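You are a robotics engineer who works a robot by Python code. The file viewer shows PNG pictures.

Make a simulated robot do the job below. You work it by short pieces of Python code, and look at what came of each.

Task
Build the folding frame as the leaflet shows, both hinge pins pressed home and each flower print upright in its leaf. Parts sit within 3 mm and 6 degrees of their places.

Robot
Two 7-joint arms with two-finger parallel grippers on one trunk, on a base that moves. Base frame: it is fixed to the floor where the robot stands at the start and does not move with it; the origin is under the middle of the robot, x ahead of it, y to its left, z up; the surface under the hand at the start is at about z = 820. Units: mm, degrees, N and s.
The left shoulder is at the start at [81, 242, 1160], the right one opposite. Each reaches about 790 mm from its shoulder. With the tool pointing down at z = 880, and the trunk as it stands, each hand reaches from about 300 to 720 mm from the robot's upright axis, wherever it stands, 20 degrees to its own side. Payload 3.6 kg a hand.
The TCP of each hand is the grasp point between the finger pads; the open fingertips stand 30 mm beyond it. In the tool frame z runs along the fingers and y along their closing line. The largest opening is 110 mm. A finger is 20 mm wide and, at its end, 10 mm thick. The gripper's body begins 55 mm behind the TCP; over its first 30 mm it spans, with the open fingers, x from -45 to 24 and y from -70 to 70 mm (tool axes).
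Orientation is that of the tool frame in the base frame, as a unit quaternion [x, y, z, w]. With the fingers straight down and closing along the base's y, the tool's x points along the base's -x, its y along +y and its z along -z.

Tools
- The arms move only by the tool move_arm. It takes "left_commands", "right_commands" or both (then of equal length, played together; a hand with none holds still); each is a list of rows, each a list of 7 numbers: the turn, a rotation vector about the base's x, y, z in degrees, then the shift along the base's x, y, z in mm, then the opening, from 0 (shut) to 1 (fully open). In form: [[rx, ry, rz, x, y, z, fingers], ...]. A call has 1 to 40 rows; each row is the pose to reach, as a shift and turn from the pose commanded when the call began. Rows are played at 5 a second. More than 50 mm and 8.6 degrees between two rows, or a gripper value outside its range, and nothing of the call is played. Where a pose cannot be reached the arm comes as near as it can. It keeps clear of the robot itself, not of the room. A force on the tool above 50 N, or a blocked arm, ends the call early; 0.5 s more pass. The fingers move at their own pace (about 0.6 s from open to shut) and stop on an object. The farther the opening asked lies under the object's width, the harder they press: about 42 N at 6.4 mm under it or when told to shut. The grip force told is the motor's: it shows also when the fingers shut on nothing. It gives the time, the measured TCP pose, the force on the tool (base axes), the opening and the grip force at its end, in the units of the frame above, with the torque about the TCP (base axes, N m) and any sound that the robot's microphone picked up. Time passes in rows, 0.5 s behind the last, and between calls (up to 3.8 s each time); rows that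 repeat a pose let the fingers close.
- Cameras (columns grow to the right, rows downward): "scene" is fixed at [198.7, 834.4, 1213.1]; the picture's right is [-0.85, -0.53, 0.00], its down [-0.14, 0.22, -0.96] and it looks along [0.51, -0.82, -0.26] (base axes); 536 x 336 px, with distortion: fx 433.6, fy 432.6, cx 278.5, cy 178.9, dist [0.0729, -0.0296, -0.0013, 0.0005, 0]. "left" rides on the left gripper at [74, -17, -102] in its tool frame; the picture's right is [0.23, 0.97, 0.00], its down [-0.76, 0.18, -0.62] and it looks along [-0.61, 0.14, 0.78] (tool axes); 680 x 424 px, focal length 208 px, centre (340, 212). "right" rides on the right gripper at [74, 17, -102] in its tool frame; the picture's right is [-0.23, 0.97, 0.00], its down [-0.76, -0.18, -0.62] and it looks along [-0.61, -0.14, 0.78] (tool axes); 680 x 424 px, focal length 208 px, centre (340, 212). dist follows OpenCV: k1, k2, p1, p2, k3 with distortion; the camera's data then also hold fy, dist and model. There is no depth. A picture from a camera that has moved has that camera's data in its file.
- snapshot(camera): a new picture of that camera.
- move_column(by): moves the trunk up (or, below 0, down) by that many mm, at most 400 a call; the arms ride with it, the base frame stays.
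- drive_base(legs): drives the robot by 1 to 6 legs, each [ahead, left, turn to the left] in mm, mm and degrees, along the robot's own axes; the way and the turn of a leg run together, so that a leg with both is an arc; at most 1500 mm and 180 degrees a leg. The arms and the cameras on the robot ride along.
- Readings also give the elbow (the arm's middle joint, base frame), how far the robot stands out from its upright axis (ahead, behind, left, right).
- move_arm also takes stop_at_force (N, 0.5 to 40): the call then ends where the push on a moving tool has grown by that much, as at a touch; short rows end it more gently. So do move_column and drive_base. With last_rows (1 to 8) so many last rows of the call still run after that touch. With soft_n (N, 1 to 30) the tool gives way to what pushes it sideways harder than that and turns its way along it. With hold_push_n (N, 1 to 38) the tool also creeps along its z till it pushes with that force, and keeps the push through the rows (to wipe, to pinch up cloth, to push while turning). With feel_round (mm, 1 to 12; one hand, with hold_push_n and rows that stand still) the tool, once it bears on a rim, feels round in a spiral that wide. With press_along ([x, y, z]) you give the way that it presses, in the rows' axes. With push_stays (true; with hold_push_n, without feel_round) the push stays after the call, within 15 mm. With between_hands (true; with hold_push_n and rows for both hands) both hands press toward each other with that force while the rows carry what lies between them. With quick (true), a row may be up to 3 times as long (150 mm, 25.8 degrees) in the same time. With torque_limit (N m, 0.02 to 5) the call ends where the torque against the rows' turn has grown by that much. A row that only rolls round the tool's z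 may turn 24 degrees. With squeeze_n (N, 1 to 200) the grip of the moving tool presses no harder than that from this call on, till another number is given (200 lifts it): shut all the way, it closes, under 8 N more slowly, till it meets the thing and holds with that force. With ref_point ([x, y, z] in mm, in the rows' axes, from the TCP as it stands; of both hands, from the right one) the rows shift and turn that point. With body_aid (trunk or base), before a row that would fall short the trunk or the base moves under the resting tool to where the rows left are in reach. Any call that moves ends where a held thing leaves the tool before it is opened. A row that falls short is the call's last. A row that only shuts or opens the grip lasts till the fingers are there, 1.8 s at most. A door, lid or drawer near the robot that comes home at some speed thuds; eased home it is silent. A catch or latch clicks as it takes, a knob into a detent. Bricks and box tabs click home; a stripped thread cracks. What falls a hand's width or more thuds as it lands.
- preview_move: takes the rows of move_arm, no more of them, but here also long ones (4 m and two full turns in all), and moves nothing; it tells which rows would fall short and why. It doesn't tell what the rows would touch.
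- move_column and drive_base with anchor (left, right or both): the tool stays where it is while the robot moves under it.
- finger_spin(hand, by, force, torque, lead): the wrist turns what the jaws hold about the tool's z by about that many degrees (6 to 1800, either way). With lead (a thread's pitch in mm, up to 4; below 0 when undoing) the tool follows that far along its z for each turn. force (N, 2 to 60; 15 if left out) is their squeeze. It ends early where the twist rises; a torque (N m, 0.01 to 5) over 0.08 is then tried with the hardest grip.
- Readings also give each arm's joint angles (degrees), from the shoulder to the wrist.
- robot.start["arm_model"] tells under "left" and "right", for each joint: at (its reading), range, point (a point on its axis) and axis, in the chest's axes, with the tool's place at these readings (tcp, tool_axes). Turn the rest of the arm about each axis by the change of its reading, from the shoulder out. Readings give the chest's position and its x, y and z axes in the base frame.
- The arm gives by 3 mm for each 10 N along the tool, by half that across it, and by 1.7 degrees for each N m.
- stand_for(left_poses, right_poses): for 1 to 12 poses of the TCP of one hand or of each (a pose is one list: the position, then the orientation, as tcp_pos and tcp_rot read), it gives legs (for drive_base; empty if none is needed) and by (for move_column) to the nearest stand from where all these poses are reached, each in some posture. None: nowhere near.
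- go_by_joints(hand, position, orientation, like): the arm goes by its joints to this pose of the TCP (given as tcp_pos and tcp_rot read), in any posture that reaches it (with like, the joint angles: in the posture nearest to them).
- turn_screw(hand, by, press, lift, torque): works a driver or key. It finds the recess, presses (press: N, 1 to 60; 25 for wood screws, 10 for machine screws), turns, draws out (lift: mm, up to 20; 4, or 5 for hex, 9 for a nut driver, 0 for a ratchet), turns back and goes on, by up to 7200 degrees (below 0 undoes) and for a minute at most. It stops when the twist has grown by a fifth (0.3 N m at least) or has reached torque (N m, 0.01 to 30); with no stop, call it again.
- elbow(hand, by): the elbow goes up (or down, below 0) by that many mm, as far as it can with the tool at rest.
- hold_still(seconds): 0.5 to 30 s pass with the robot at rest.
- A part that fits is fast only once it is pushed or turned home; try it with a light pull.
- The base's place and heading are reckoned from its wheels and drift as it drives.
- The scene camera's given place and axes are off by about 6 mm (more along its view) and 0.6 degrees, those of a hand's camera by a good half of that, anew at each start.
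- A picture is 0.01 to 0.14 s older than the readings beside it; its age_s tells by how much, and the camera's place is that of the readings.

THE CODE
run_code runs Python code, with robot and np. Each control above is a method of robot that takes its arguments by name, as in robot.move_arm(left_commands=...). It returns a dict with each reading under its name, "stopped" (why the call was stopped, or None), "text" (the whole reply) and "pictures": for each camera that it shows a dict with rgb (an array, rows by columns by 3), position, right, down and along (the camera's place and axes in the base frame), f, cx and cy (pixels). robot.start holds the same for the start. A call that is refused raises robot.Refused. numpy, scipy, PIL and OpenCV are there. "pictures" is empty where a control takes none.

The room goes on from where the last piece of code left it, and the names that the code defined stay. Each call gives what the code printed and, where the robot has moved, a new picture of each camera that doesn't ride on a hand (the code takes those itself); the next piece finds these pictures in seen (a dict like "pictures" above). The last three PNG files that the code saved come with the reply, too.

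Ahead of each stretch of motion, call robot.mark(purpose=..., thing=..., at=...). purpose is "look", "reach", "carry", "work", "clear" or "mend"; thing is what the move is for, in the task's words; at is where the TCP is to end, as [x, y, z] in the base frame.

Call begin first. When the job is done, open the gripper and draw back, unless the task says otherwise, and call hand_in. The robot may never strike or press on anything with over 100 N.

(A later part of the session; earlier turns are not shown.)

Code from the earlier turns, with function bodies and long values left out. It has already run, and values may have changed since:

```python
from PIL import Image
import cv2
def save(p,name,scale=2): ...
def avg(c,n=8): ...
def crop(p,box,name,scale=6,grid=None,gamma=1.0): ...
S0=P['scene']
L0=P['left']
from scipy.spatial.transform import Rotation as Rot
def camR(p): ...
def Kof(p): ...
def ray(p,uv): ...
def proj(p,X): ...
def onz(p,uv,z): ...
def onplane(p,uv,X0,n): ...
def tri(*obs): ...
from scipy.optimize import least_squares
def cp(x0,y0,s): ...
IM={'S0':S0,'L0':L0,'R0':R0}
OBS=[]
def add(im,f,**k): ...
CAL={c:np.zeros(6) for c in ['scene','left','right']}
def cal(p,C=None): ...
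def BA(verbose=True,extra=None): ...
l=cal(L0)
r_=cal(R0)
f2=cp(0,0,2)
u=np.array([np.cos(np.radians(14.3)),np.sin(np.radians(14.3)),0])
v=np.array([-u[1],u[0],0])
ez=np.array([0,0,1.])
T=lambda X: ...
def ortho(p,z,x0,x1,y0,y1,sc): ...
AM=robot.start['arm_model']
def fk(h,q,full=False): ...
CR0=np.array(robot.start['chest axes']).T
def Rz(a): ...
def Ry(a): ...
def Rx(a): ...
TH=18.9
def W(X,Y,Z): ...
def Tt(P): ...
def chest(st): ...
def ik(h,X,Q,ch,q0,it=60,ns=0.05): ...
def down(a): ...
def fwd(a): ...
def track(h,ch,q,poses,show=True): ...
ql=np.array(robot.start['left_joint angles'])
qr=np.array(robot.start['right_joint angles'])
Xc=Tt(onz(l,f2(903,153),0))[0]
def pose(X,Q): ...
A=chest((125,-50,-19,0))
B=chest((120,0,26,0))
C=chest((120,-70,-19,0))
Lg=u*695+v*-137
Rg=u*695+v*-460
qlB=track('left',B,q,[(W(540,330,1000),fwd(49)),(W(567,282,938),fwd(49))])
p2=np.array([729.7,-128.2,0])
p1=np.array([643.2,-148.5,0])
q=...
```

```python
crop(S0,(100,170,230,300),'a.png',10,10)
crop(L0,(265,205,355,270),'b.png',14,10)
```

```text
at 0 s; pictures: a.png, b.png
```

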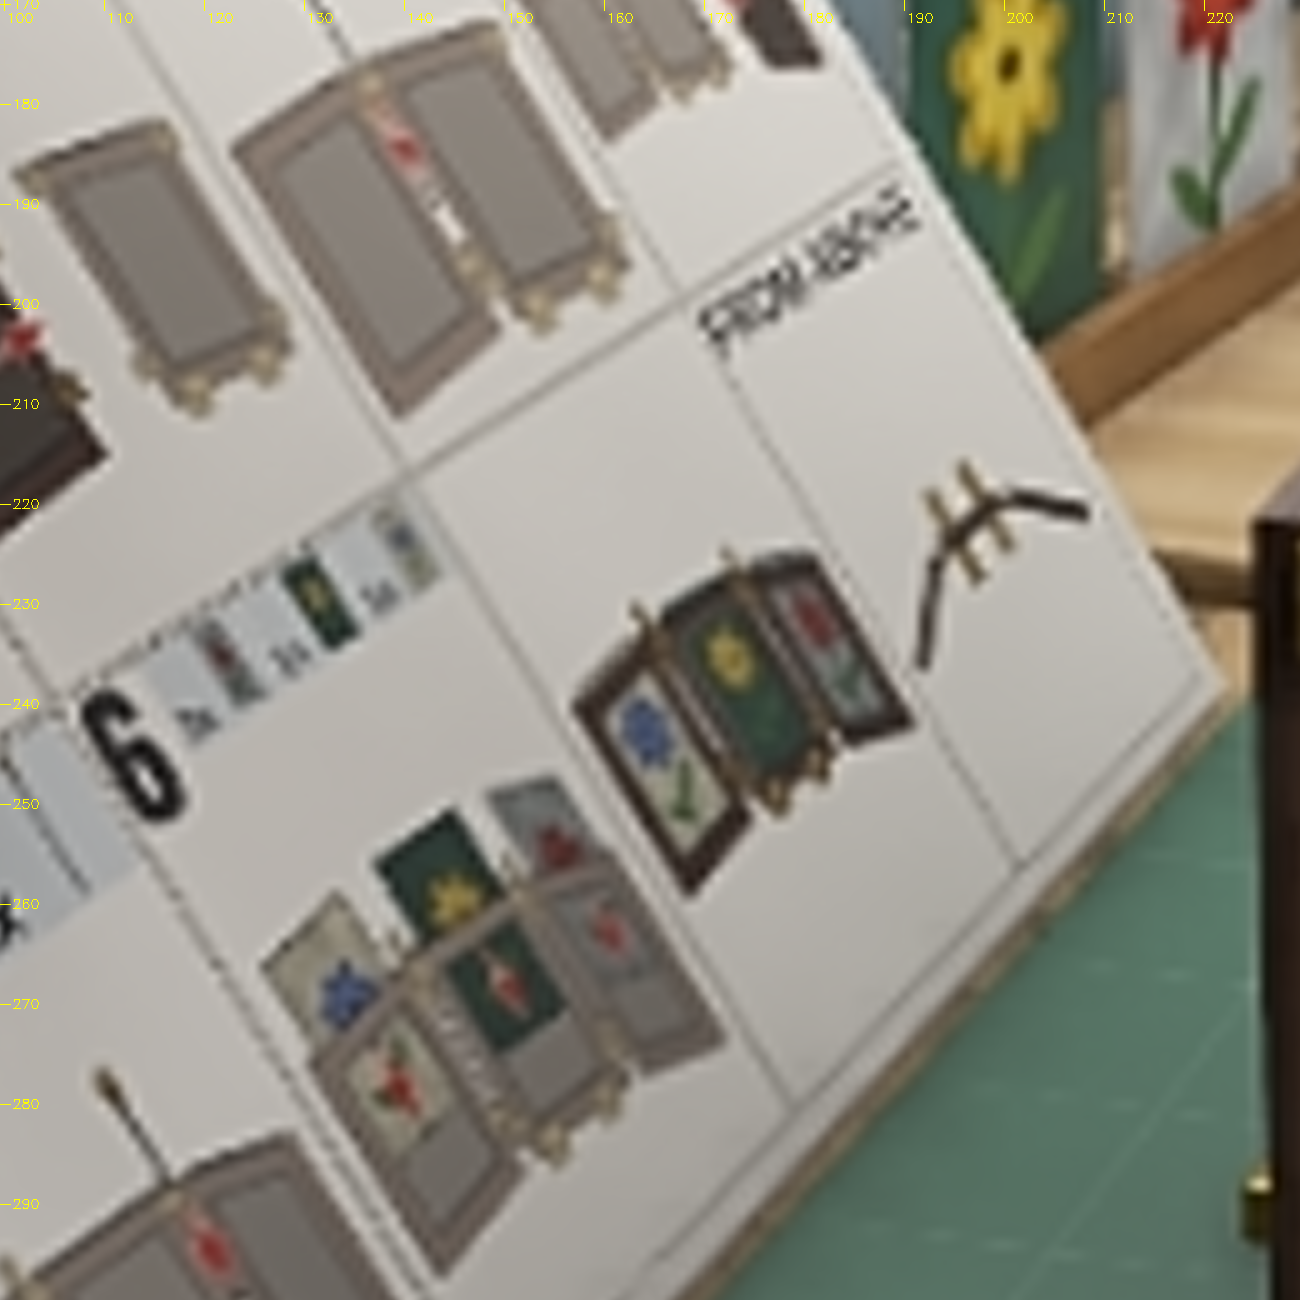

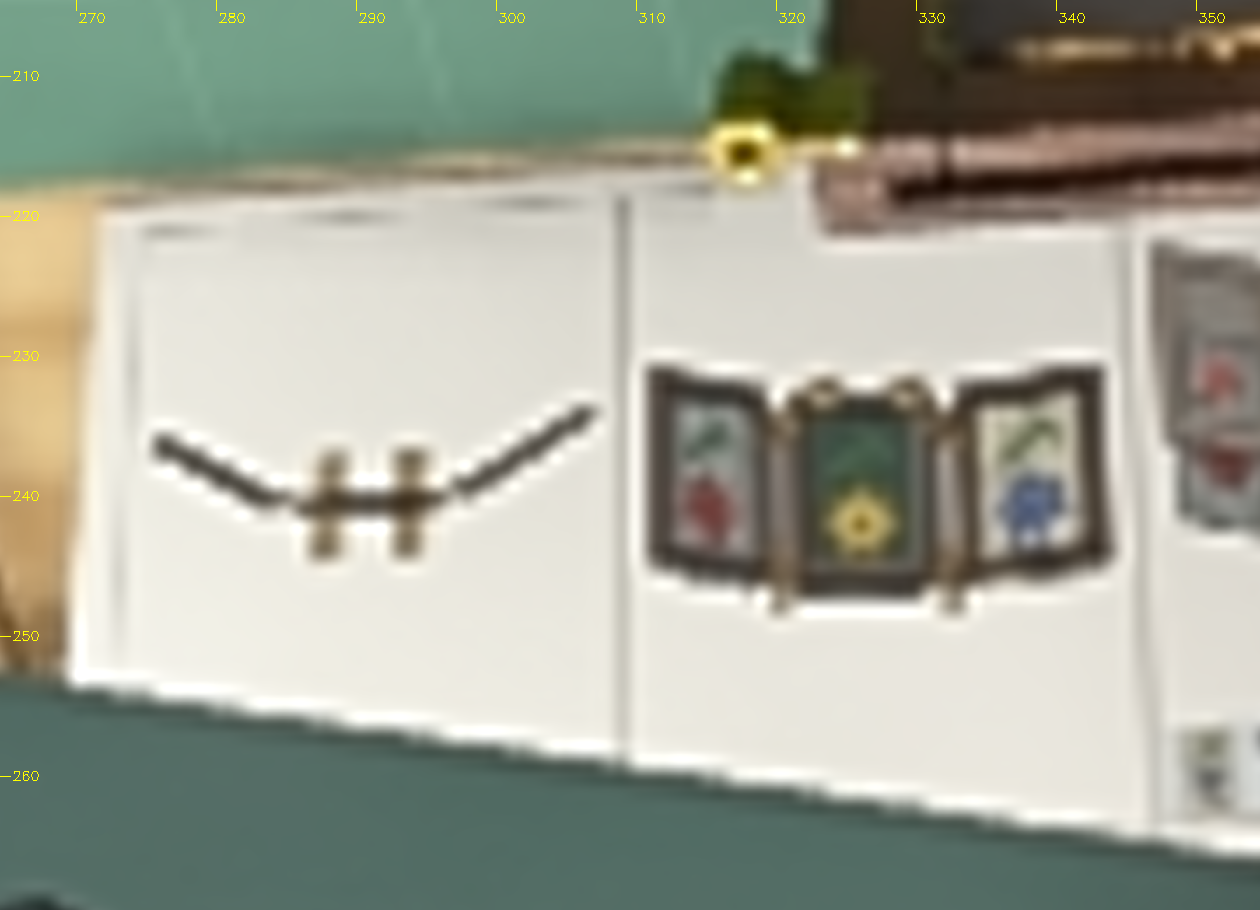

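```python
add('S0',cp(100,170,10),lfBR=(1225,688),lfg3=(1021,867),lfYel=(730,655),lfBlue=(645,733),lfRed=(815,620),lfwR=(1087,514),lfwL=(922,668))
add('L0',cp(265,205,14),lfBR=(100,212),lfg3=(622,197),lfYel=(860,522),lfBlue=(1030,508),lfRed=(707,510),lfwR=(154,441),lfwL=(595,408))
add('R0',cp(470,50,7),lfg3=(268,920),lfYel=(533,1019),lfBlue=(642,976),lfRed=(426,1046),lfwL=(321,1025),lfg34=(856,1105))
add('S0',cp(100,170,10),lfg34=(408,478))
PT=BA(False)
for n in PT:
    if n.startswith('lf'): print(n,Tt(PT[n]))
pts=np.array([Tt(PT[n]) for n in PT if n.startswith('lf')])
k=np.polyfit(pts[:,2],pts[:,0],1);print(k,np.degrees(np.arctan(k[0])))
def rect(p,O,a,b,wa,wb,sc):
    A_=np.arange(wa[0],wa[1],1/sc);B_=np.arange(wb[0],wb[1],1/sc)
    G=O+A_[None,:,None]*a+B_[:,None,None]*b
    uv=proj(p,G.reshape(-1,3)).reshape(len(B_),len(A_),2).astype(np.float32)
    return np.clip(cv2.remap(p['rgb'].astype(np.float32),uv[...,0],uv[...,1],cv2.INTER_CUBIC),0,255).astype(np.uint8)
O=W(np.polyval(k,880),-75,880);a=W(0,-1,0);b=-W(k[0],0,1)/np.hypot(k[0],1)
Image.fromarray(np.vstack([rect(cal(p),O,a,b,(-60,60),(-25,25),10) for p in (S0,L0)])).save('a.png')
```

```text
lfBR [ 786.03 -124.51  823.21]
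lfBlue [822.57  67.12 890.93]
lfRed [820.23   3.68 887.63]
lfYel [822.32  33.96 892.2 ]
lfg3 [786.76 -12.95 831.15]
lfg34 [852.72  88.4  945.28]
lfwL [809.03 -18.81 869.35]
lfwR [ 810.62 -109.09  868.05]
[  0.56 323.85] 29.218552519397946
at 0 s; pictures: a.png
```

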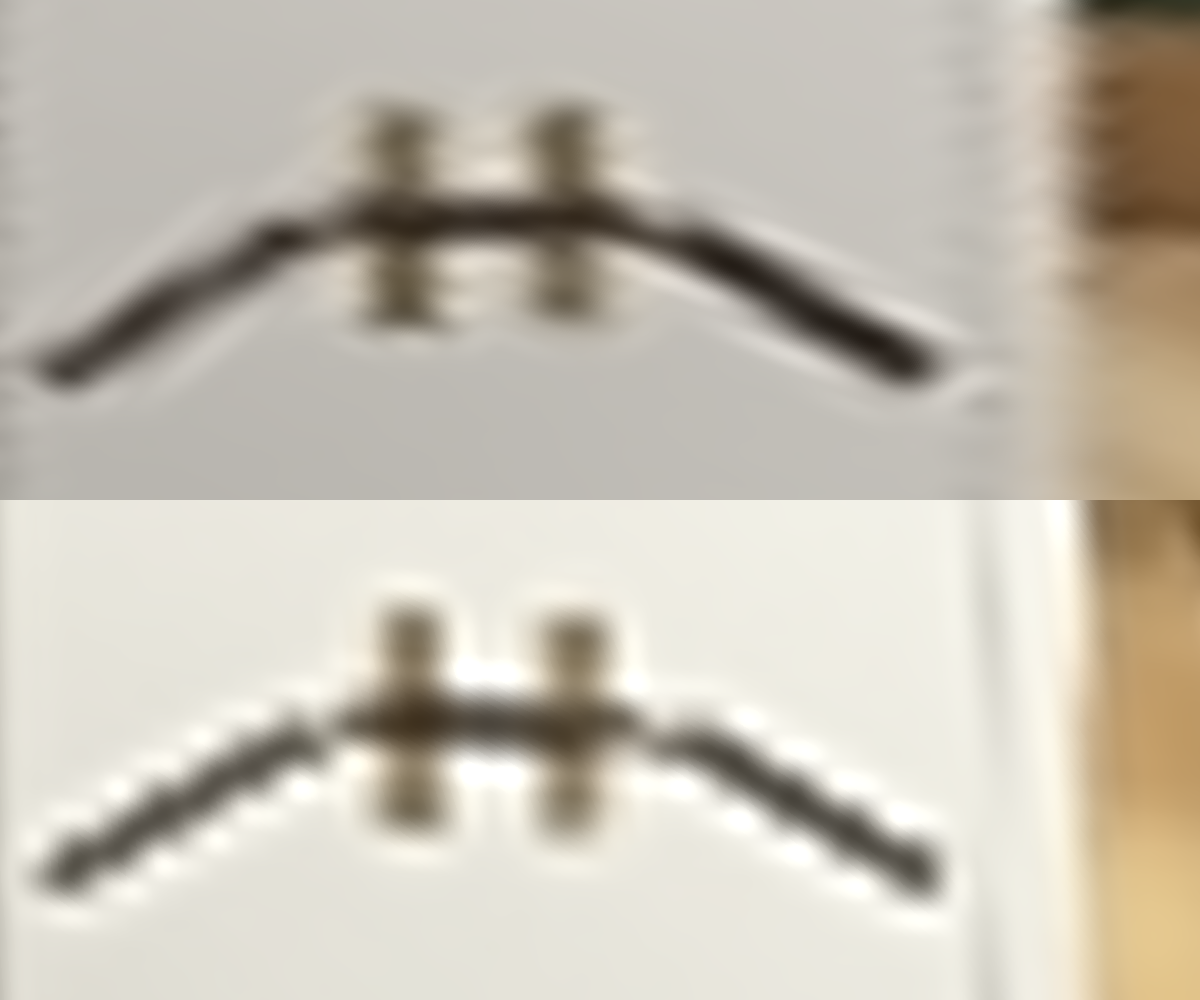

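```python
LAST=dict(robot.start)
def show(r,hs=('left','right')):
    global LAST
    LAST=dict(LAST);LAST.update(r)
    print('t',r.get('t'),'stopped',r['stopped'],'base',r.get('robot x, y, heading'))
    for h in hs:
        if h+'_tcp_pos' in r: print(h,r[h+'_tcp_pos'],r[h+'_tcp_rot'],'F',r[h+'_force'],'T',r[h+'_wrist_torque'],'w',r[h+'_gripper_width'],'g',r[h+'_grasp_force'],'q',r[h+'_joint angles'])
    for line in r['text'].split('\n'):
        if not any(line.startswith(k) for k in ['left_','right_','t:','trunk travel','robot x','stands out','chest']): print('  |',line)
def cur(h): return np.array(LAST[h+'_tcp_pos'],float),Rot.from_quat(LAST[h+'_tcp_rot']).as_matrix()
robot.mark(purpose='reach',thing='left leaf',at=[640,38,1000])
r=robot.drive_base(legs=[[160,-69,0]]);show(r)
print(r['text'])
STAND='A'
def pic(c,name,n=6):
    p=avg(c,n);p['cam']=c;p['st']=STAND if c!='scene' else '0'
    if c!='scene': p['tcp']=cur(c); p['w']=LAST[c+'_gripper_width']
    IM[name]=p;return p
for k in ('S0','L0','R0'): IM[k]['st']='0'
L1=pic('left','L1');R1=pic('right','R1')
save(L1,'a.png');save(R1,'b.png')
```

```text
t 2.7 stopped None base [158.7, -68.9, -0.0]
left [590.9, 190.9, 1178.7] [-0.001, 1.0, -0.001, -0.001] F [-0.1, -0.4, -0.1] T [0.01, -0.02, 0.0] w 110.2 g 0.0 q [144.5, 51.1, -108.4, 105.7, 163.8, -123.6, 95.7]
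right [592.6, -221.9, 1217.1] [0.001, 1.0, 0.0, 0.0] F [0.3, 0.7, -0.7] T [-0.01, 0.02, 0.02] w 110.3 g 0.0 q [140.6, 34.3, -97.9, 97.0, -99.2, 126.2, -160.8]
t: 2.7
left_tcp_pos: [590.9, 190.9, 1178.7]
left_tcp_rot: [-0.001, 1.0, -0.001, -0.001]
left_force: [-0.1, -0.4, -0.1]
left_wrist_torque: [0.01, -0.02, 0.0]
left_gripper_width: 110.2
left_grasp_force: 0.0
left_joint angles: [144.5, 51.1, -108.4, 105.7, 163.8, -123.6, 95.7]
left_elbow: [399.3, 401.7, 1304.0]
right_tcp_pos: [592.6, -221.9, 1217.1]
right_tcp_rot: [0.001, 1.0, 0.0, 0.0]
right_force: [0.3, 0.7, -0.7]
right_wrist_torque: [-0.01, 0.02, 0.02]
right_gripper_width: 110.3
right_grasp_force: 0.0
right_joint angles: [140.6, 34.3, -97.9, 97.0, -99.2, 126.2, -160.8]
right_elbow: [445.6, -463.5, 1334.8]
trunk travel left (down, up): [-276.0, 487.0]
robot x, y, heading: [158.7, -68.9, -0.0]
stands out: [490.0, 321.0, 540.0, 461.0]
chest position: [218.4, -67.8, 1163.3]
chest axes: [[0.9855, -0.001, -0.1697], [0.0009, 1.0, -0.0004], [0.1697, 0.0002, 0.9855]]
at 3 s; pictures: scene, a.png, b.png
```

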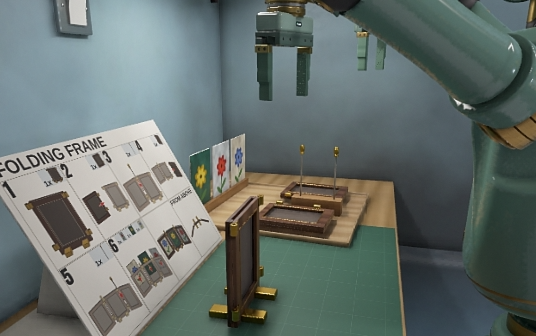

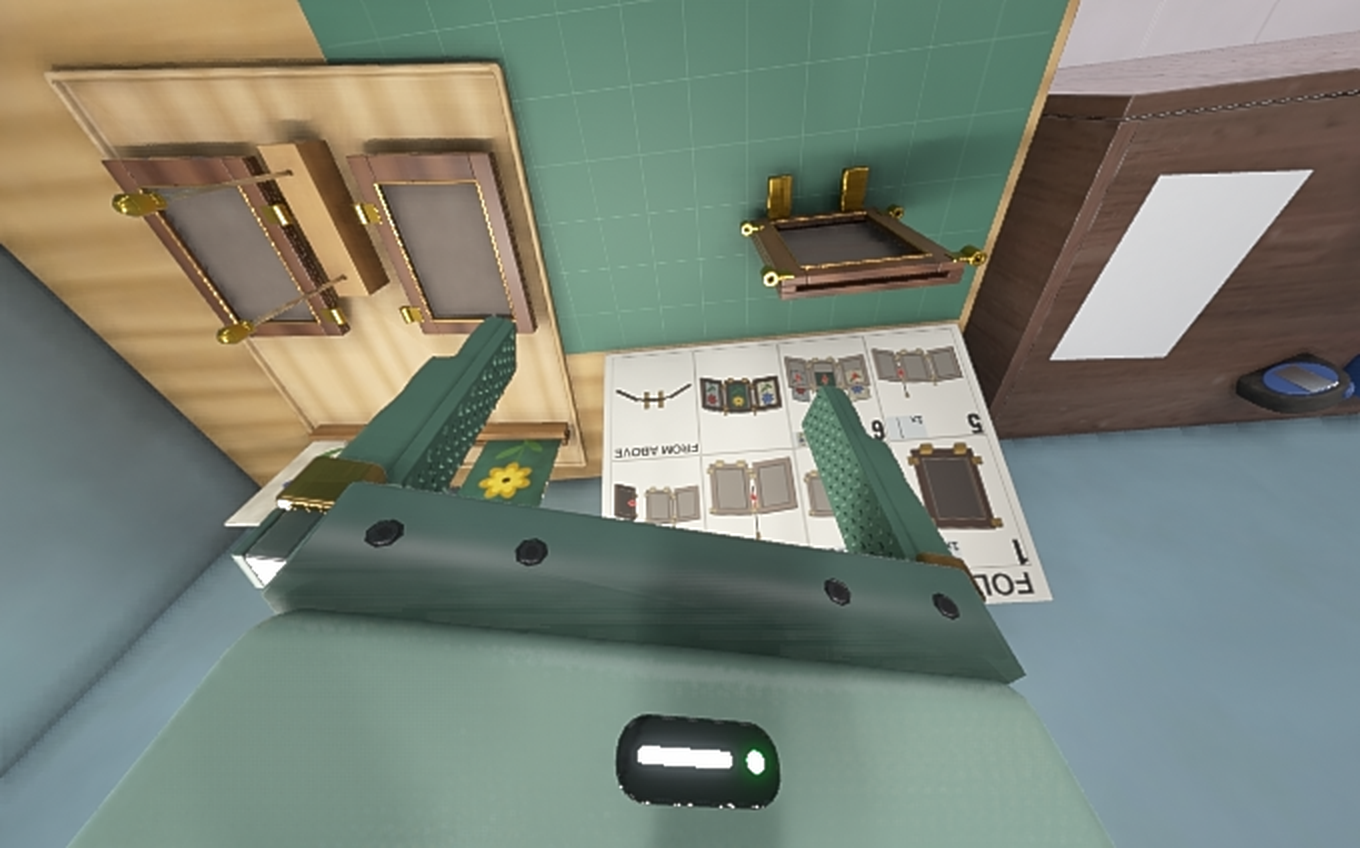

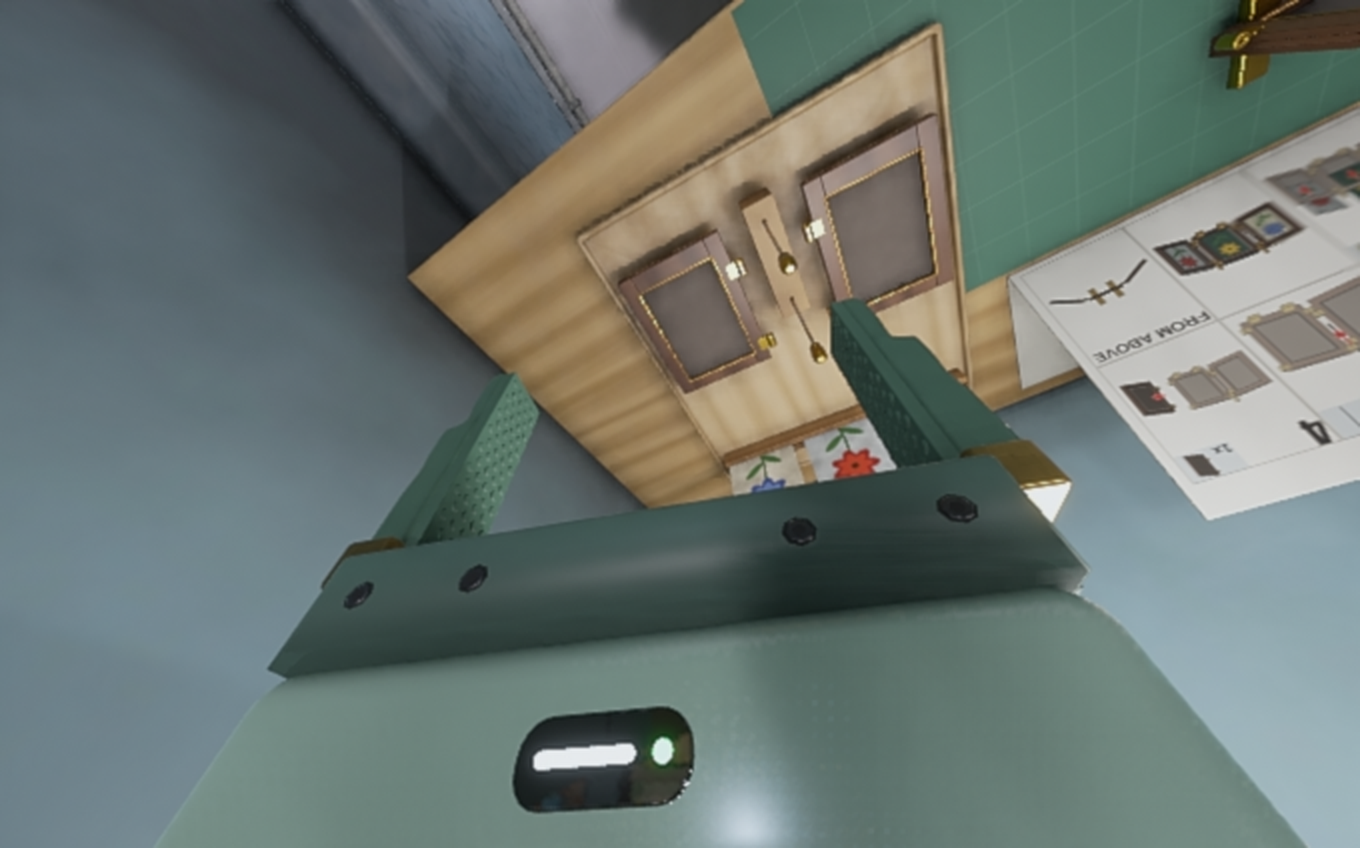

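```python
crop(L1,(40,55,280,185),'a.png',6,10)
crop(R1,(300,45,490,205),'b.png',8,10)
crop(L1,(360,75,500,160),'c.png',10,10)
```

```text
at 3 s; pictures: a.png, b.png, c.png
```

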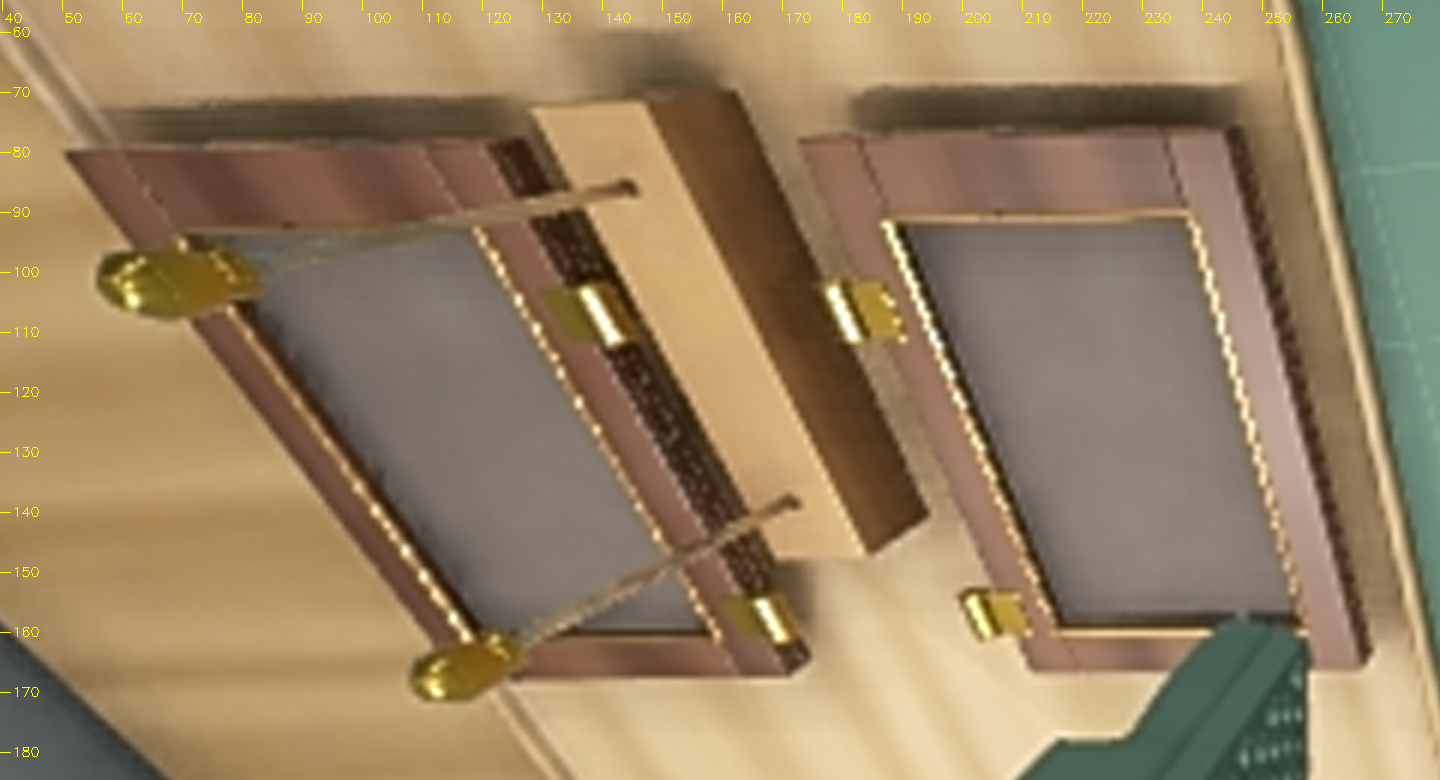

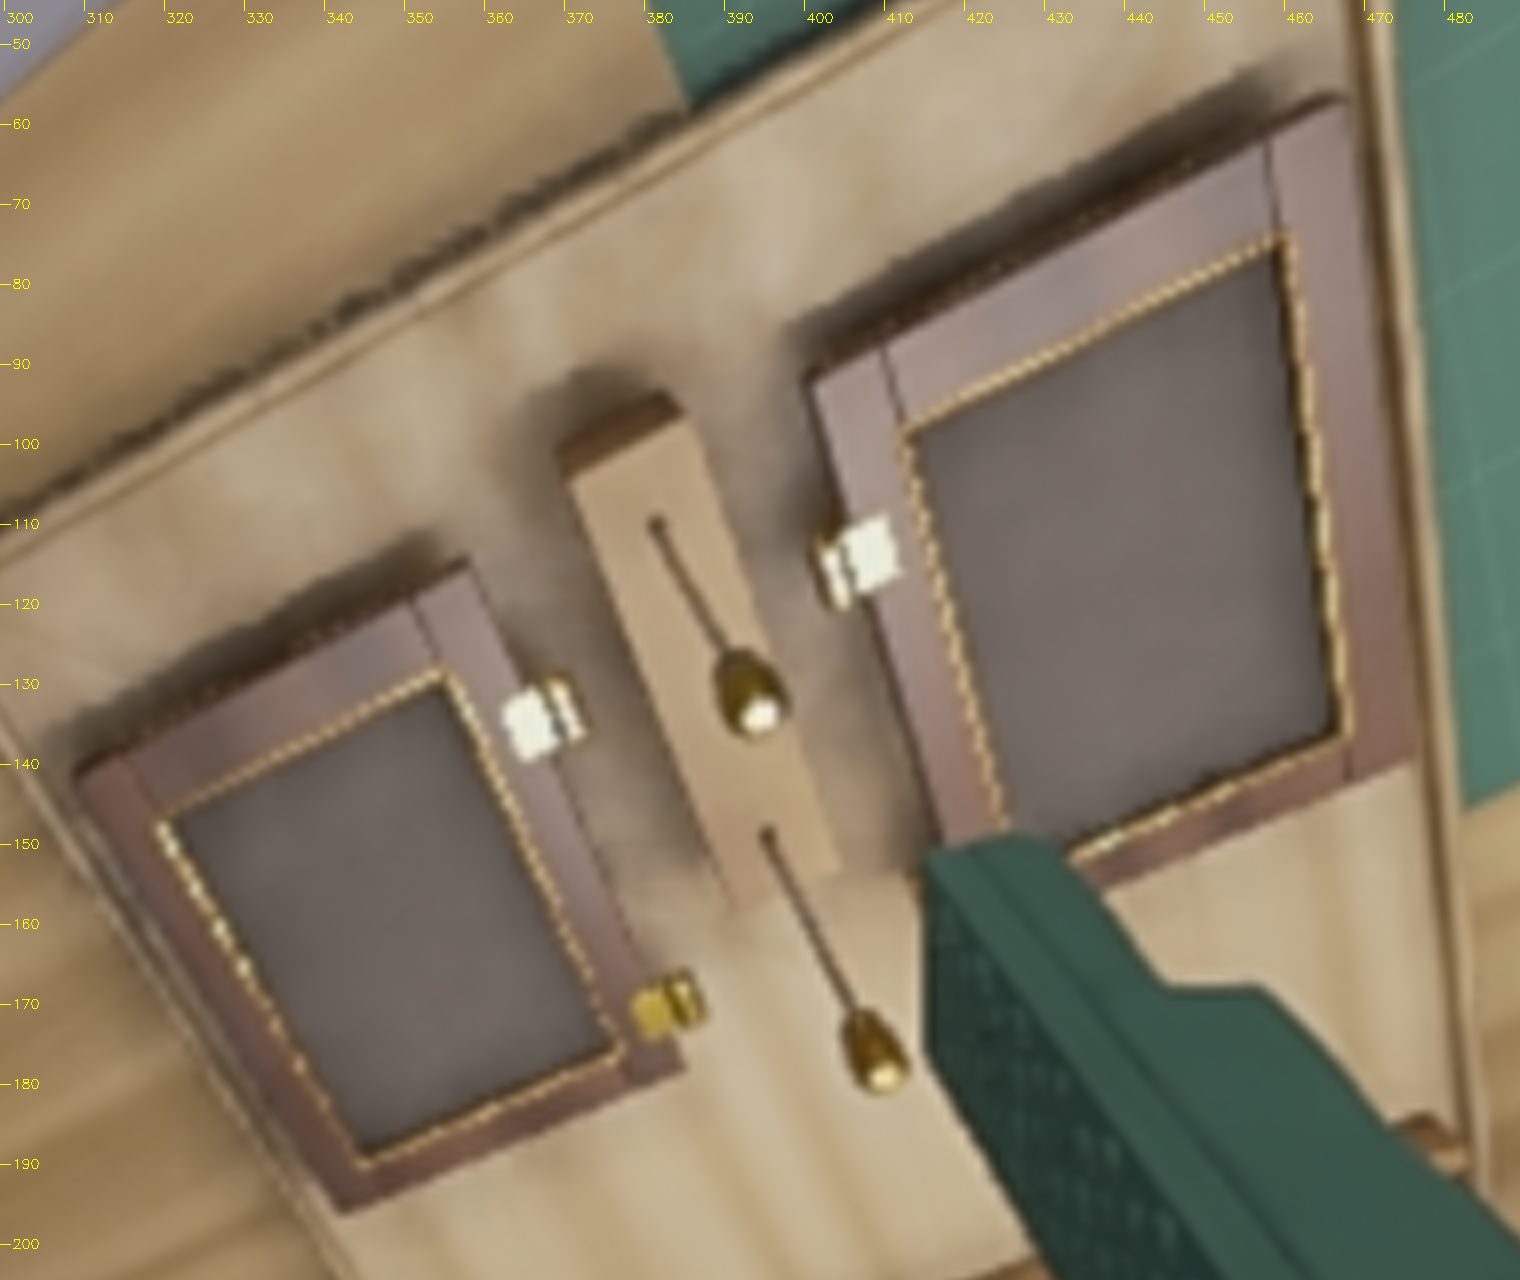

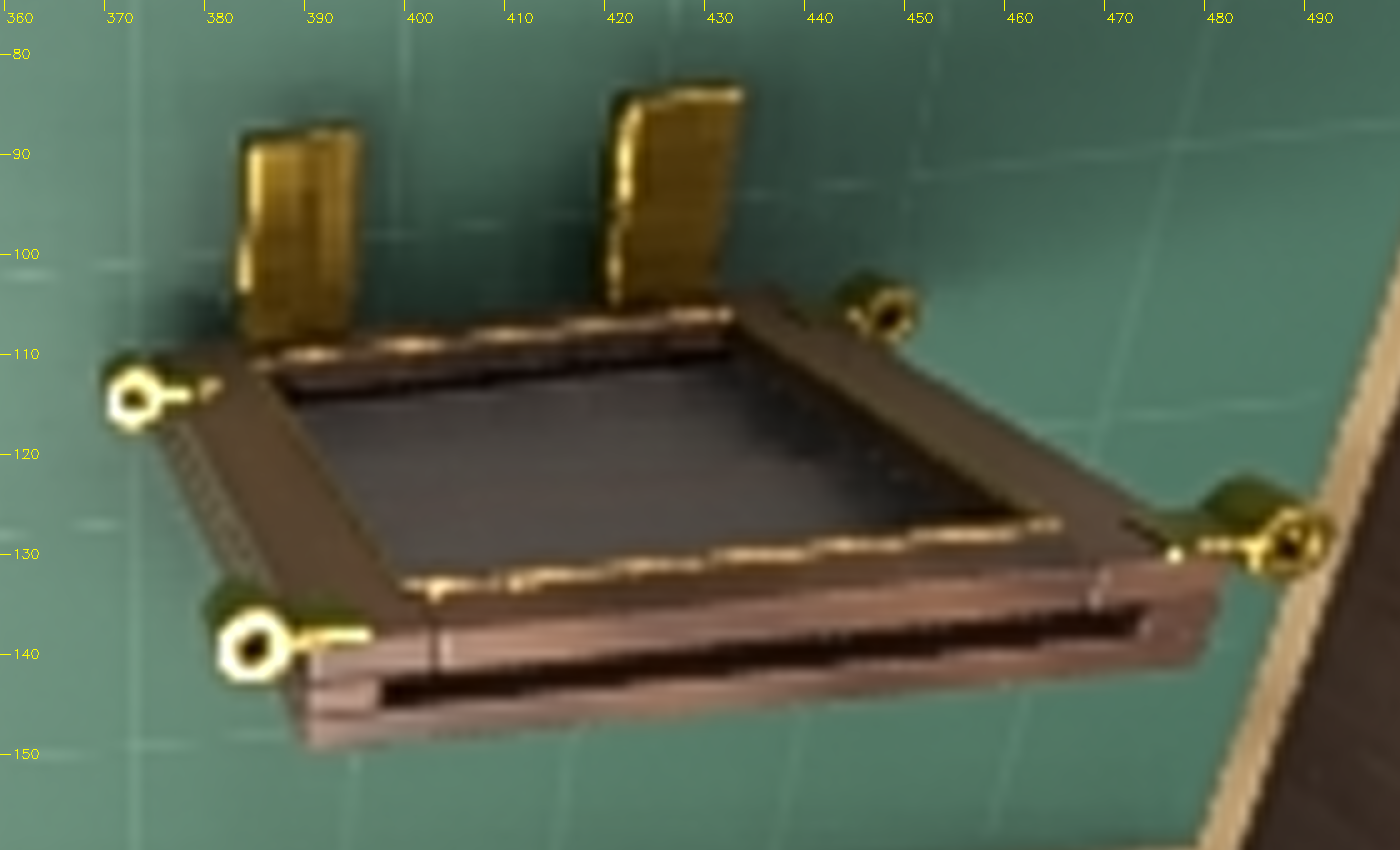

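```python
add('L1',cp(40,55,6),Rnm=(65,152),Rnp=(489,145),Rfp=(788,676),Lnm=(799,142),Lnp=(1226,131),Lfp=(1359,668),Lfm=(1029,671),Bnm=(530,106),Bnp=(643,100),Bfp=(868,557),p1b=(628,187),p2b=(790,502),
    Lwnm=(886,221),Lwnp=(1190,214),Lwfm=(1058,631),Lwfp=(1305,632),Rwnp=(477,229),Rwfp=(719,638),k1=(168,284),k2=(459,670))
add('R1',cp(300,45,8),Rnm=(75,782),Rnp=(470,566),Rfp=(688,1069),Rfm=(342,1216),Lnm=(810,387),Lnp=(1348,102),Lfp=(1416,763),Bnm=(568,481),Bnp=(688,414),Bfp=(842,870),p1b=(656,522),p2b=(767,833),
    Lwnm=(905,431),Lwnp=(1288,234),Lwfp=(1350,737),Rwnm=(160,823),Rwnp=(446,673),Rwfp=(624,1057),Rwfm=(361,1168),k1=(754,700),k2=(877,1058))
add('L1',cp(360,75,10),kTR=(254,648),kTL=(1290,541),kBR=(134,399),kBL=(889,314),mBR=(309,753),mBL=(1200,662),fRm=(247,143),fRp=(362,130),fLm=(622,101),fLp=(745,90))
add('S0',cp(170,120,7),k1=(1165,211),k2=(926,197))
add('L0',cp(30,110,6),k1=(255,511),k2=(482,738))
OBS=[o for o in OBS if not o[1].startswith('lf')]
STC={'0':np.zeros(3),'A':np.zeros(3)}   # reckoned -> world: dx,dy,dtheta about CEN
CEN=np.array([600,100,0.])
def r2w(X,st=None,C=None):
    g=(C or STC)[st or STAND]; return (np.array(X)-CEN)@Rz(g[2]).T+CEN+[g[0],g[1],0]
def w2r(X,st=None):
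    g=STC[st or STAND]; return (np.array(X)-CEN-[g[0],g[1],0])@Rz(g[2])+CEN
def cal(p,C=None,G=None):
    C=C or CAL; G=G or STC; c=C[p['cam']]; q=dict(p); Rm=camR(p); st=p.get('st','0')
    q['position']=r2w(np.array(p['position'])+Rm.T@c[:3],st,G)
    R2=Rot.from_rotvec(np.radians(c[3:])).as_matrix()@Rm@Rz(G[st][2]).T
    q['right'],q['down'],q['along']=R2; return q
def BA(verbose=True,extra=None,only=None):
    names=sorted({n for _,n,_ in OBS if sum(1 for o in OBS if o[1]==n)>1})
    X0=np.array([tri(*[(cal(IM[i]),uv) for i,m,uv in OBS if m==n])[0] for n in names])
    ims=sorted({o[0] for o in OBS})
    by={i:([names.index(n) for j,n,uv in OBS if j==i and n in names],np.array([uv for j,n,uv in OBS if j==i and n in names])) for i in ims}
    cs=['scene','left','right']; sts=[k for k in STC if k!='0']; n0=18+3*len(sts)
    sig={'scene':np.array([4,4,6,.4,.4,.4]),'left':np.array([2,2,2.5,.25,.25,.25]),'right':np.array([2,2,2.5,.25,.25,.25])}
    def un(x):
        C={c:x[6*k:6*k+6] for k,c in enumerate(cs)}; G={s:x[18+3*k:21+3*k] for k,s in enumerate(sts)};G['0']=np.zeros(3)
        return C,G,x[n0:].reshape(-1,3)
    def res(x):
        C,G,X=un(x)
        r=[C[c]/sig[c] for c in cs]+[G[s]/[10,10,1.] for s in sts]
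        for i in ims:
            if len(by[i][0]): r.append(((proj(cal(IM[i],C,G),X[by[i][0]])-by[i][1])/0.4).ravel())
        if extra: r.append(np.array(extra(dict(zip(names,X)),C,G)).ravel())
        return np.concatenate(r)
    s=least_squares(res,np.concatenate([CAL[c] for c in cs]+[STC[k] for k in sts]+[X0.ravel()]),loss='soft_l1',f_scale=2,max_nfev=30)
    C,G,X=un(s.x);CAL.update(C);STC.update(G)
    PT=dict(zip(names,X))
    print(CAL,STC)
    if verbose:
        for n in names:
            if only and not any(i in only for i,m,uv in OBS if m==n): continue
            print(n,PT[n].round(1),' '.join('%s(%.1f,%.1f)'%(i,*(proj(cal(IM[i]),PT[n])[0]-uv)) for i,m,uv in OBS if m==n))
    return PT
PT=BA()
```

```text
{'scene': array([ 0.31, -0.65, -1.47,  0.3 , -0.13,  0.47]), 'left': array([ 0.15, -1.37, -0.81, -0.21,  0.05,  0.04]), 'right': array([ 0.4 ,  1.35,  0.86,  0.21, -0.07, -0.3 ])} {'0': array([0., 0., 0.]), 'A': array([ 1.28, -1.01,  0.17])}
Bfp [ 744.  -102.1  865.3] L0(-0.1,0.2) R0(0.6,-0.2) S0(0.2,0.0) L1(-0.0,0.4) R1(-0.5,-0.3)
Bnm [ 626.2 -163.9  866.3] L0(0.1,-0.5) R0(0.3,0.2) S0(-0.3,-0.2) L1(0.0,-0.1) R1(-0.2,0.0)
Bnp [ 617.9 -133.2  866. ] L0(-0.3,-0.2) R0(0.0,0.0) S0(-0.5,-0.0) L1(0.1,0.2) R1(-0.0,-0.3)
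Lfm [785.  -61.4 852.3] R0(-0.2,-0.2) S0(0.6,-0.0) L1(0.2,0.6)
Lfp [753.3  59.2 855.9] L1(-0.1,0.6) R1(-0.1,-0.6)
Lnm [ 621.6 -101.6  853.4] L0(-0.2,-0.2) R0(0.2,0.4) S0(0.0,0.0) L1(0.2,0.1) R1(-0.2,-0.2)
Lnp [590.8  19.  854.1] L0(-0.1,-0.0) S0(-0.3,-0.1) L1(0.0,0.5) R1(-0.3,-0.9)
Lwfp [742.1  40.1 856.4] L1(-0.0,0.2) R1(-0.1,-0.2)
Lwnm [636.3 -79.5 857. ] L1(-0.0,0.0) R1(-0.0,-0.0)
Lwnp [614.3   8.3 856.5] L1(-0.1,0.4) R1(-0.1,-0.4)
Rfm [ 837.1 -269.4  852.7] L0(-0.2,0.1) R0(0.4,-0.3) S0(-0.2,0.0) R1(-0.3,0.0)
Rfp [ 807.2 -149.6  851.7] L0(-0.1,0.1) R0(0.3,0.2) S0(0.4,-0.1) L1(0.4,0.2) R1(-0.5,-0.2)
Rnm [ 673.4 -309.4  854.2] L0(-0.2,-0.6) R0(0.2,0.6) S0(0.3,-0.3) L1(0.3,0.2) R1(-0.2,-0.1)
Rnp [ 643.2 -190.6  852.2] L0(0.1,0.4) R0(0.1,0.1) L1(-0.0,-0.1) R1(-0.3,-0.2)
Rwfp [ 794.9 -168.3  855.7] L1(-0.1,0.5) R1(-0.1,-0.6)
Rwnp [ 668.  -201.4  854.2] L1(-0.0,0.2) R1(-0.1,-0.2)
Tm [ 621.6 -342.1  832.6] L0(-0.1,-0.5) R0(0.3,0.7) S0(-0.1,0.2)
Tp [528.2  23.4 832.1] L0(-0.8,-0.1) R0(0.3,-0.3) S0(-0.7,0.3)
fLm [531.3 332.2 832.3] S0(0.5,0.2) L0(-0.1,0.1) R0(-0.0,0.5) L1(0.5,0.1)
fLp [524.1 351.8 833.5] S0(-0.1,0.2) L0(-0.6,-0.1) R0(0.3,0.3) L1(0.0,-0.2)
fRm [554.1 266.5 832.1] S0(0.1,-0.0) L0(-0.1,-0.5) R0(0.0,0.1) L1(0.1,0.3)
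fRp [547.  286.6 832.1] S0(-0.1,-0.1) L0(-0.1,-0.6) R0(-0.0,0.1) L1(0.2,0.1)
k1 [ 643.2 -145.3  994.7] L1(-0.9,-0.0) R1(0.1,0.1) S0(-0.4,0.1) L0(1.2,-0.3)
k2 [ 727.9 -124.1  994. ] L1(-0.6,0.3) R1(0.0,-0.1) S0(0.0,-0.0) L0(0.8,-0.3)
kBL [550.4 387.  857. ] S0(0.7,0.2) L0(0.2,-0.1) R0(0.0,0.7) L1(0.2,0.3)
kBR [596.5 255.1 856.3] S0(-0.0,0.1) L0(-0.1,-0.3) R0(0.2,0.2) L1(-0.1,0.1)
kTL [551.6 387.2 989.9] S0(0.1,-0.0) L0(0.0,-0.2) L1(0.0,0.2)
kTR [596.9 255.9 990.7] S0(-0.2,-0.4) L0(0.1,-0.2) R0(-0.2,0.1) L1(0.2,-0.2)
mBL [568.4 385.2 989.8] S0(-0.2,-0.2) L0(0.1,-0.0) L1(-0.1,-0.2)
mBR [609.2 268.6 990.4] S0(-0.5,-0.3) L0(0.0,-0.2) L1(-0.1,-0.3)
p1b [ 641.1 -143.3  866.5] L0(-0.5,-0.5) R0(0.4,0.5) S0(0.3,0.2) L1(0.4,-0.1) R1(0.0,0.3)
p1t [ 642.6 -146.8 1003.4] L0(0.0,0.2) S0(0.3,0.2)
p2b [ 728.6 -121.8  866.2] L0(-0.3,-0.2) R0(0.3,0.1) S0(0.1,-0.0) L1(0.3,0.1) R1(-0.2,0.1)
p2t [ 729.  -126.8 1002.4] L0(0.0,0.1) S0(0.1,0.1)
at 3 s; pictures: none, as the robot has not moved
```

```python
from scipy.interpolate import PchipInterpolator
from scipy.spatial.transform import RotationSpline, Slerp
def plan(h,wps,vmax=40,wmax=7.5,n=None,g0=None,hold=0):
    """wps: list of (X,Q,opening mm or None). Smooth path from the measured pose."""
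    X0,Q0=cur(h); g=GR[h] if g0 is None else g0
    Xs=[X0];Qs=[Q0];gs=[g]
    for X,Q,w in wps:
        Xs.append(np.array(X,float));Qs.append(Qs[-1] if Q is None else Q);gs.append(gs[-1] if w is None else w/110.)
    d=[max(np.linalg.norm(Xs[i+1]-Xs[i])/vmax,np.degrees(Rot.from_matrix(Qs[i+1]@Qs[i].T).magnitude())/wmax,0.05) for i in range(len(wps))]
    s=np.concatenate([[0],np.cumsum(d)])
    if n is None: n=int(np.ceil(s[-1]*1.25))+1
    t=np.linspace(0,1,n+1); vel=np.minimum(1,np.minimum((t[1:]+t[:-1])/2,1-(t[1:]+t[:-1])/2)/0.18+0.05); tt=np.cumsum(vel)/vel.sum()*s[-1]; tt[-1]=s[-1]
    tt=np.minimum(tt,s[-1])
    Xi=PchipInterpolator(s,np.array(Xs))(tt); Qi=Slerp(s,Rot.from_matrix(np.array(Qs)))(tt); gi=np.interp(tt,s,gs)
    rows=[list(np.degrees((Qi[k]*Rot.from_matrix(Q0).inv()).as_rotvec()))+list(Xi[k]-X0)+[float(np.clip(gi[k],0,1))] for k in range(n)]
    rows=[[float(round(a,3)) for a in r] for r in rows]
    return rows+[rows[-1]]*hold
GR={'left':1.0,'right':1.0}
def go(L=None,R=None,preview=True,**kw):
    a={}
    if L is not None and R is not None:
        n=max(len(L),len(R)); L=L+[L[-1]]*(n-len(L)); R=R+[R[-1]]*(n-len(R))
    if L is not None: a['left_commands']=L
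    if R is not None: a['right_commands']=R
    if preview:
        t=robot.preview_move(**a)['text']
        if 'every row is in reach' not in t: print('PREVIEW:',t); return None
    r=robot.move_arm(**a,**kw)
    if L is not None: GR['left']=L[-1][6]
    if R is not None: GR['right']=R[-1][6]
    show(r,[h for h,x in (('left',L),('right',R)) if x is not None]); return r
def fitleaf(pts,z=None):
    # pts: {world point:(across from left edge to right, up)}
    pass
dU=(PT['Lfp']-PT['Lnp']+PT['Lfm']-PT['Lnm'])[:2]; aL=np.degrees(np.arctan2(dU[1],dU[0])); print(aL)
uL=Rz(aL)@[1,0,0];vL=Rz(aL)@[0,1,0]
for n in ['Lnp','Lfp','Lnm','Lfm','Lwnp','Lwfp','Lwnm']: print(n,np.dot(PT[n]-PT['Lnp'],uL).round(1),np.dot(PT[n]-PT['Lnp'],vL).round(1))
G=w2r(PT['Lnp']+uL*115-vL*8.5);G[2]=945;print(G)
robot.mark(purpose='reach',thing='left leaf',at=[G[0],G[1],875])
X0,Q0=cur('left')
rows=plan('left',[(G+[-25,45,115],down(70),60),(G,down(aL-STC['A'][2]),42)])
print(len(rows))
r=go(L=rows)
L2=pic('left','L2');save(L2,'a.png')
```

```text
13.855066644199878
Lnp 0.0 0.0
Lfp 167.4 0.1
Lnm 1.0 -124.4
Lfm 169.3 -124.5
Lwnp 20.2 -16.0
Lwfp 152.0 -15.7
Lwnm 20.6 -106.5
[703.02  38.98 945.  ]
29
t 9.5 stopped None base [158.5, -68.8, -0.0]
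left [702.5, 39.7, 946.1] [0.993, 0.12, -0.002, 0.002] F [0.0, 0.4, 0.6] T [0.02, -0.04, 0.02] w 42.9 g 0.1 q [76.0, 18.6, -57.9, 84.5, 119.2, -141.6, -56.1]
  | left joints allow a turn about the tool's z of: [130.0, -280.0]
at 9 s; pictures: scene, a.png
```

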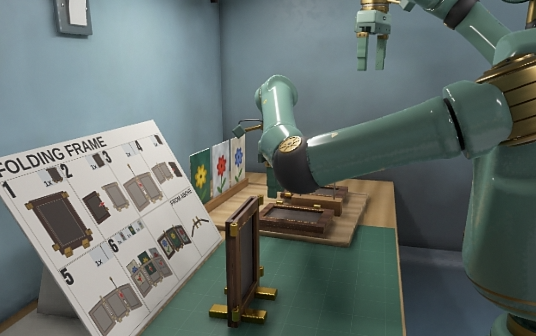

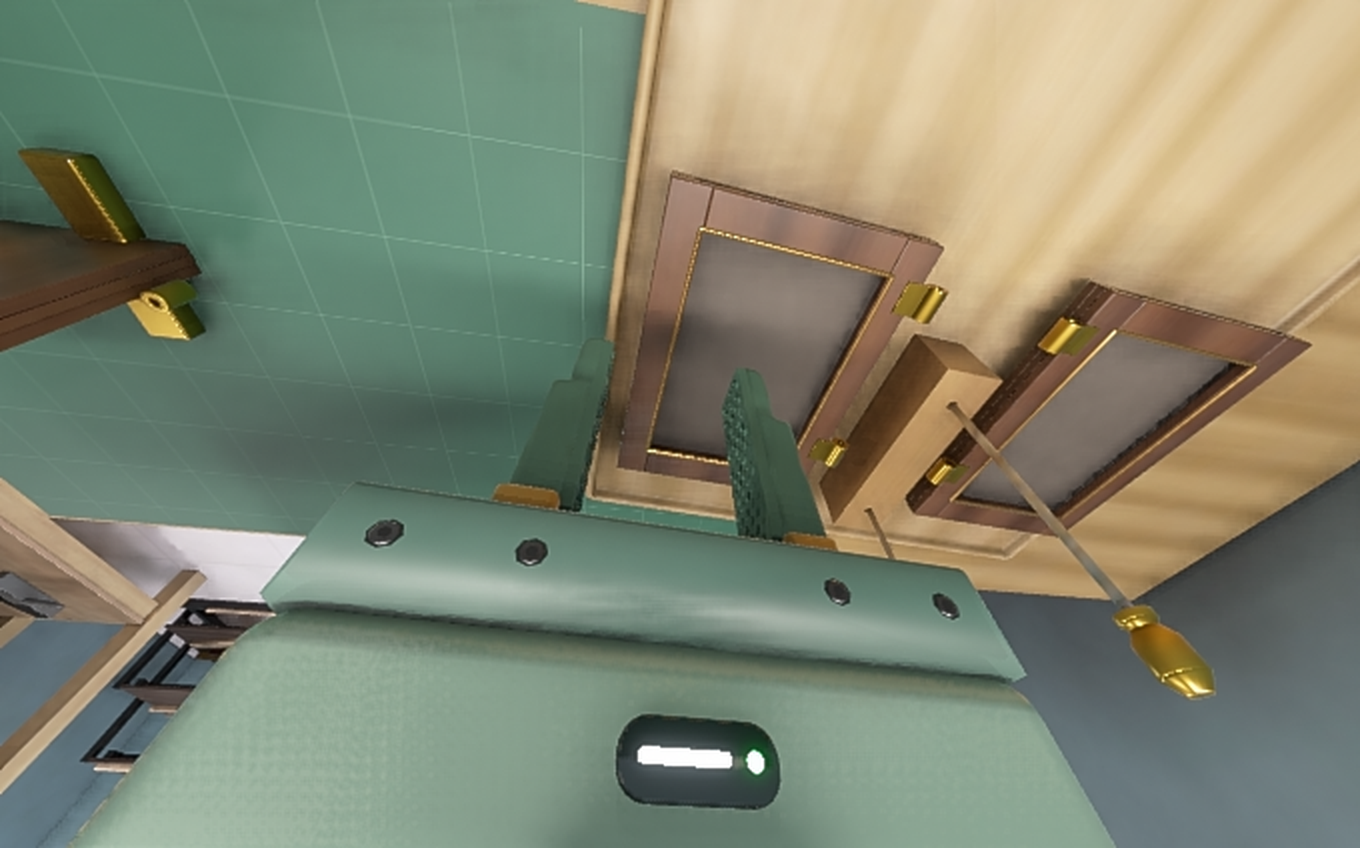

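```python
print(LAST['left_elbow'],Tt(LAST['left_elbow']),LAST['chest position'])
crop(L2,(280,70,490,260),'a.png',7,10)
crop(L2,(440,125,670,360),'b.png',6,10)
crop(seen['scene'],(200,60,420,260),'c.png',6,20)
```

```text
[521.9, 249.7, 1049.5] [ 574.64   67.19 1049.5 ] [219.3, -68.2, 1161.8]
at 9 s; pictures: a.png, b.png, c.png
```

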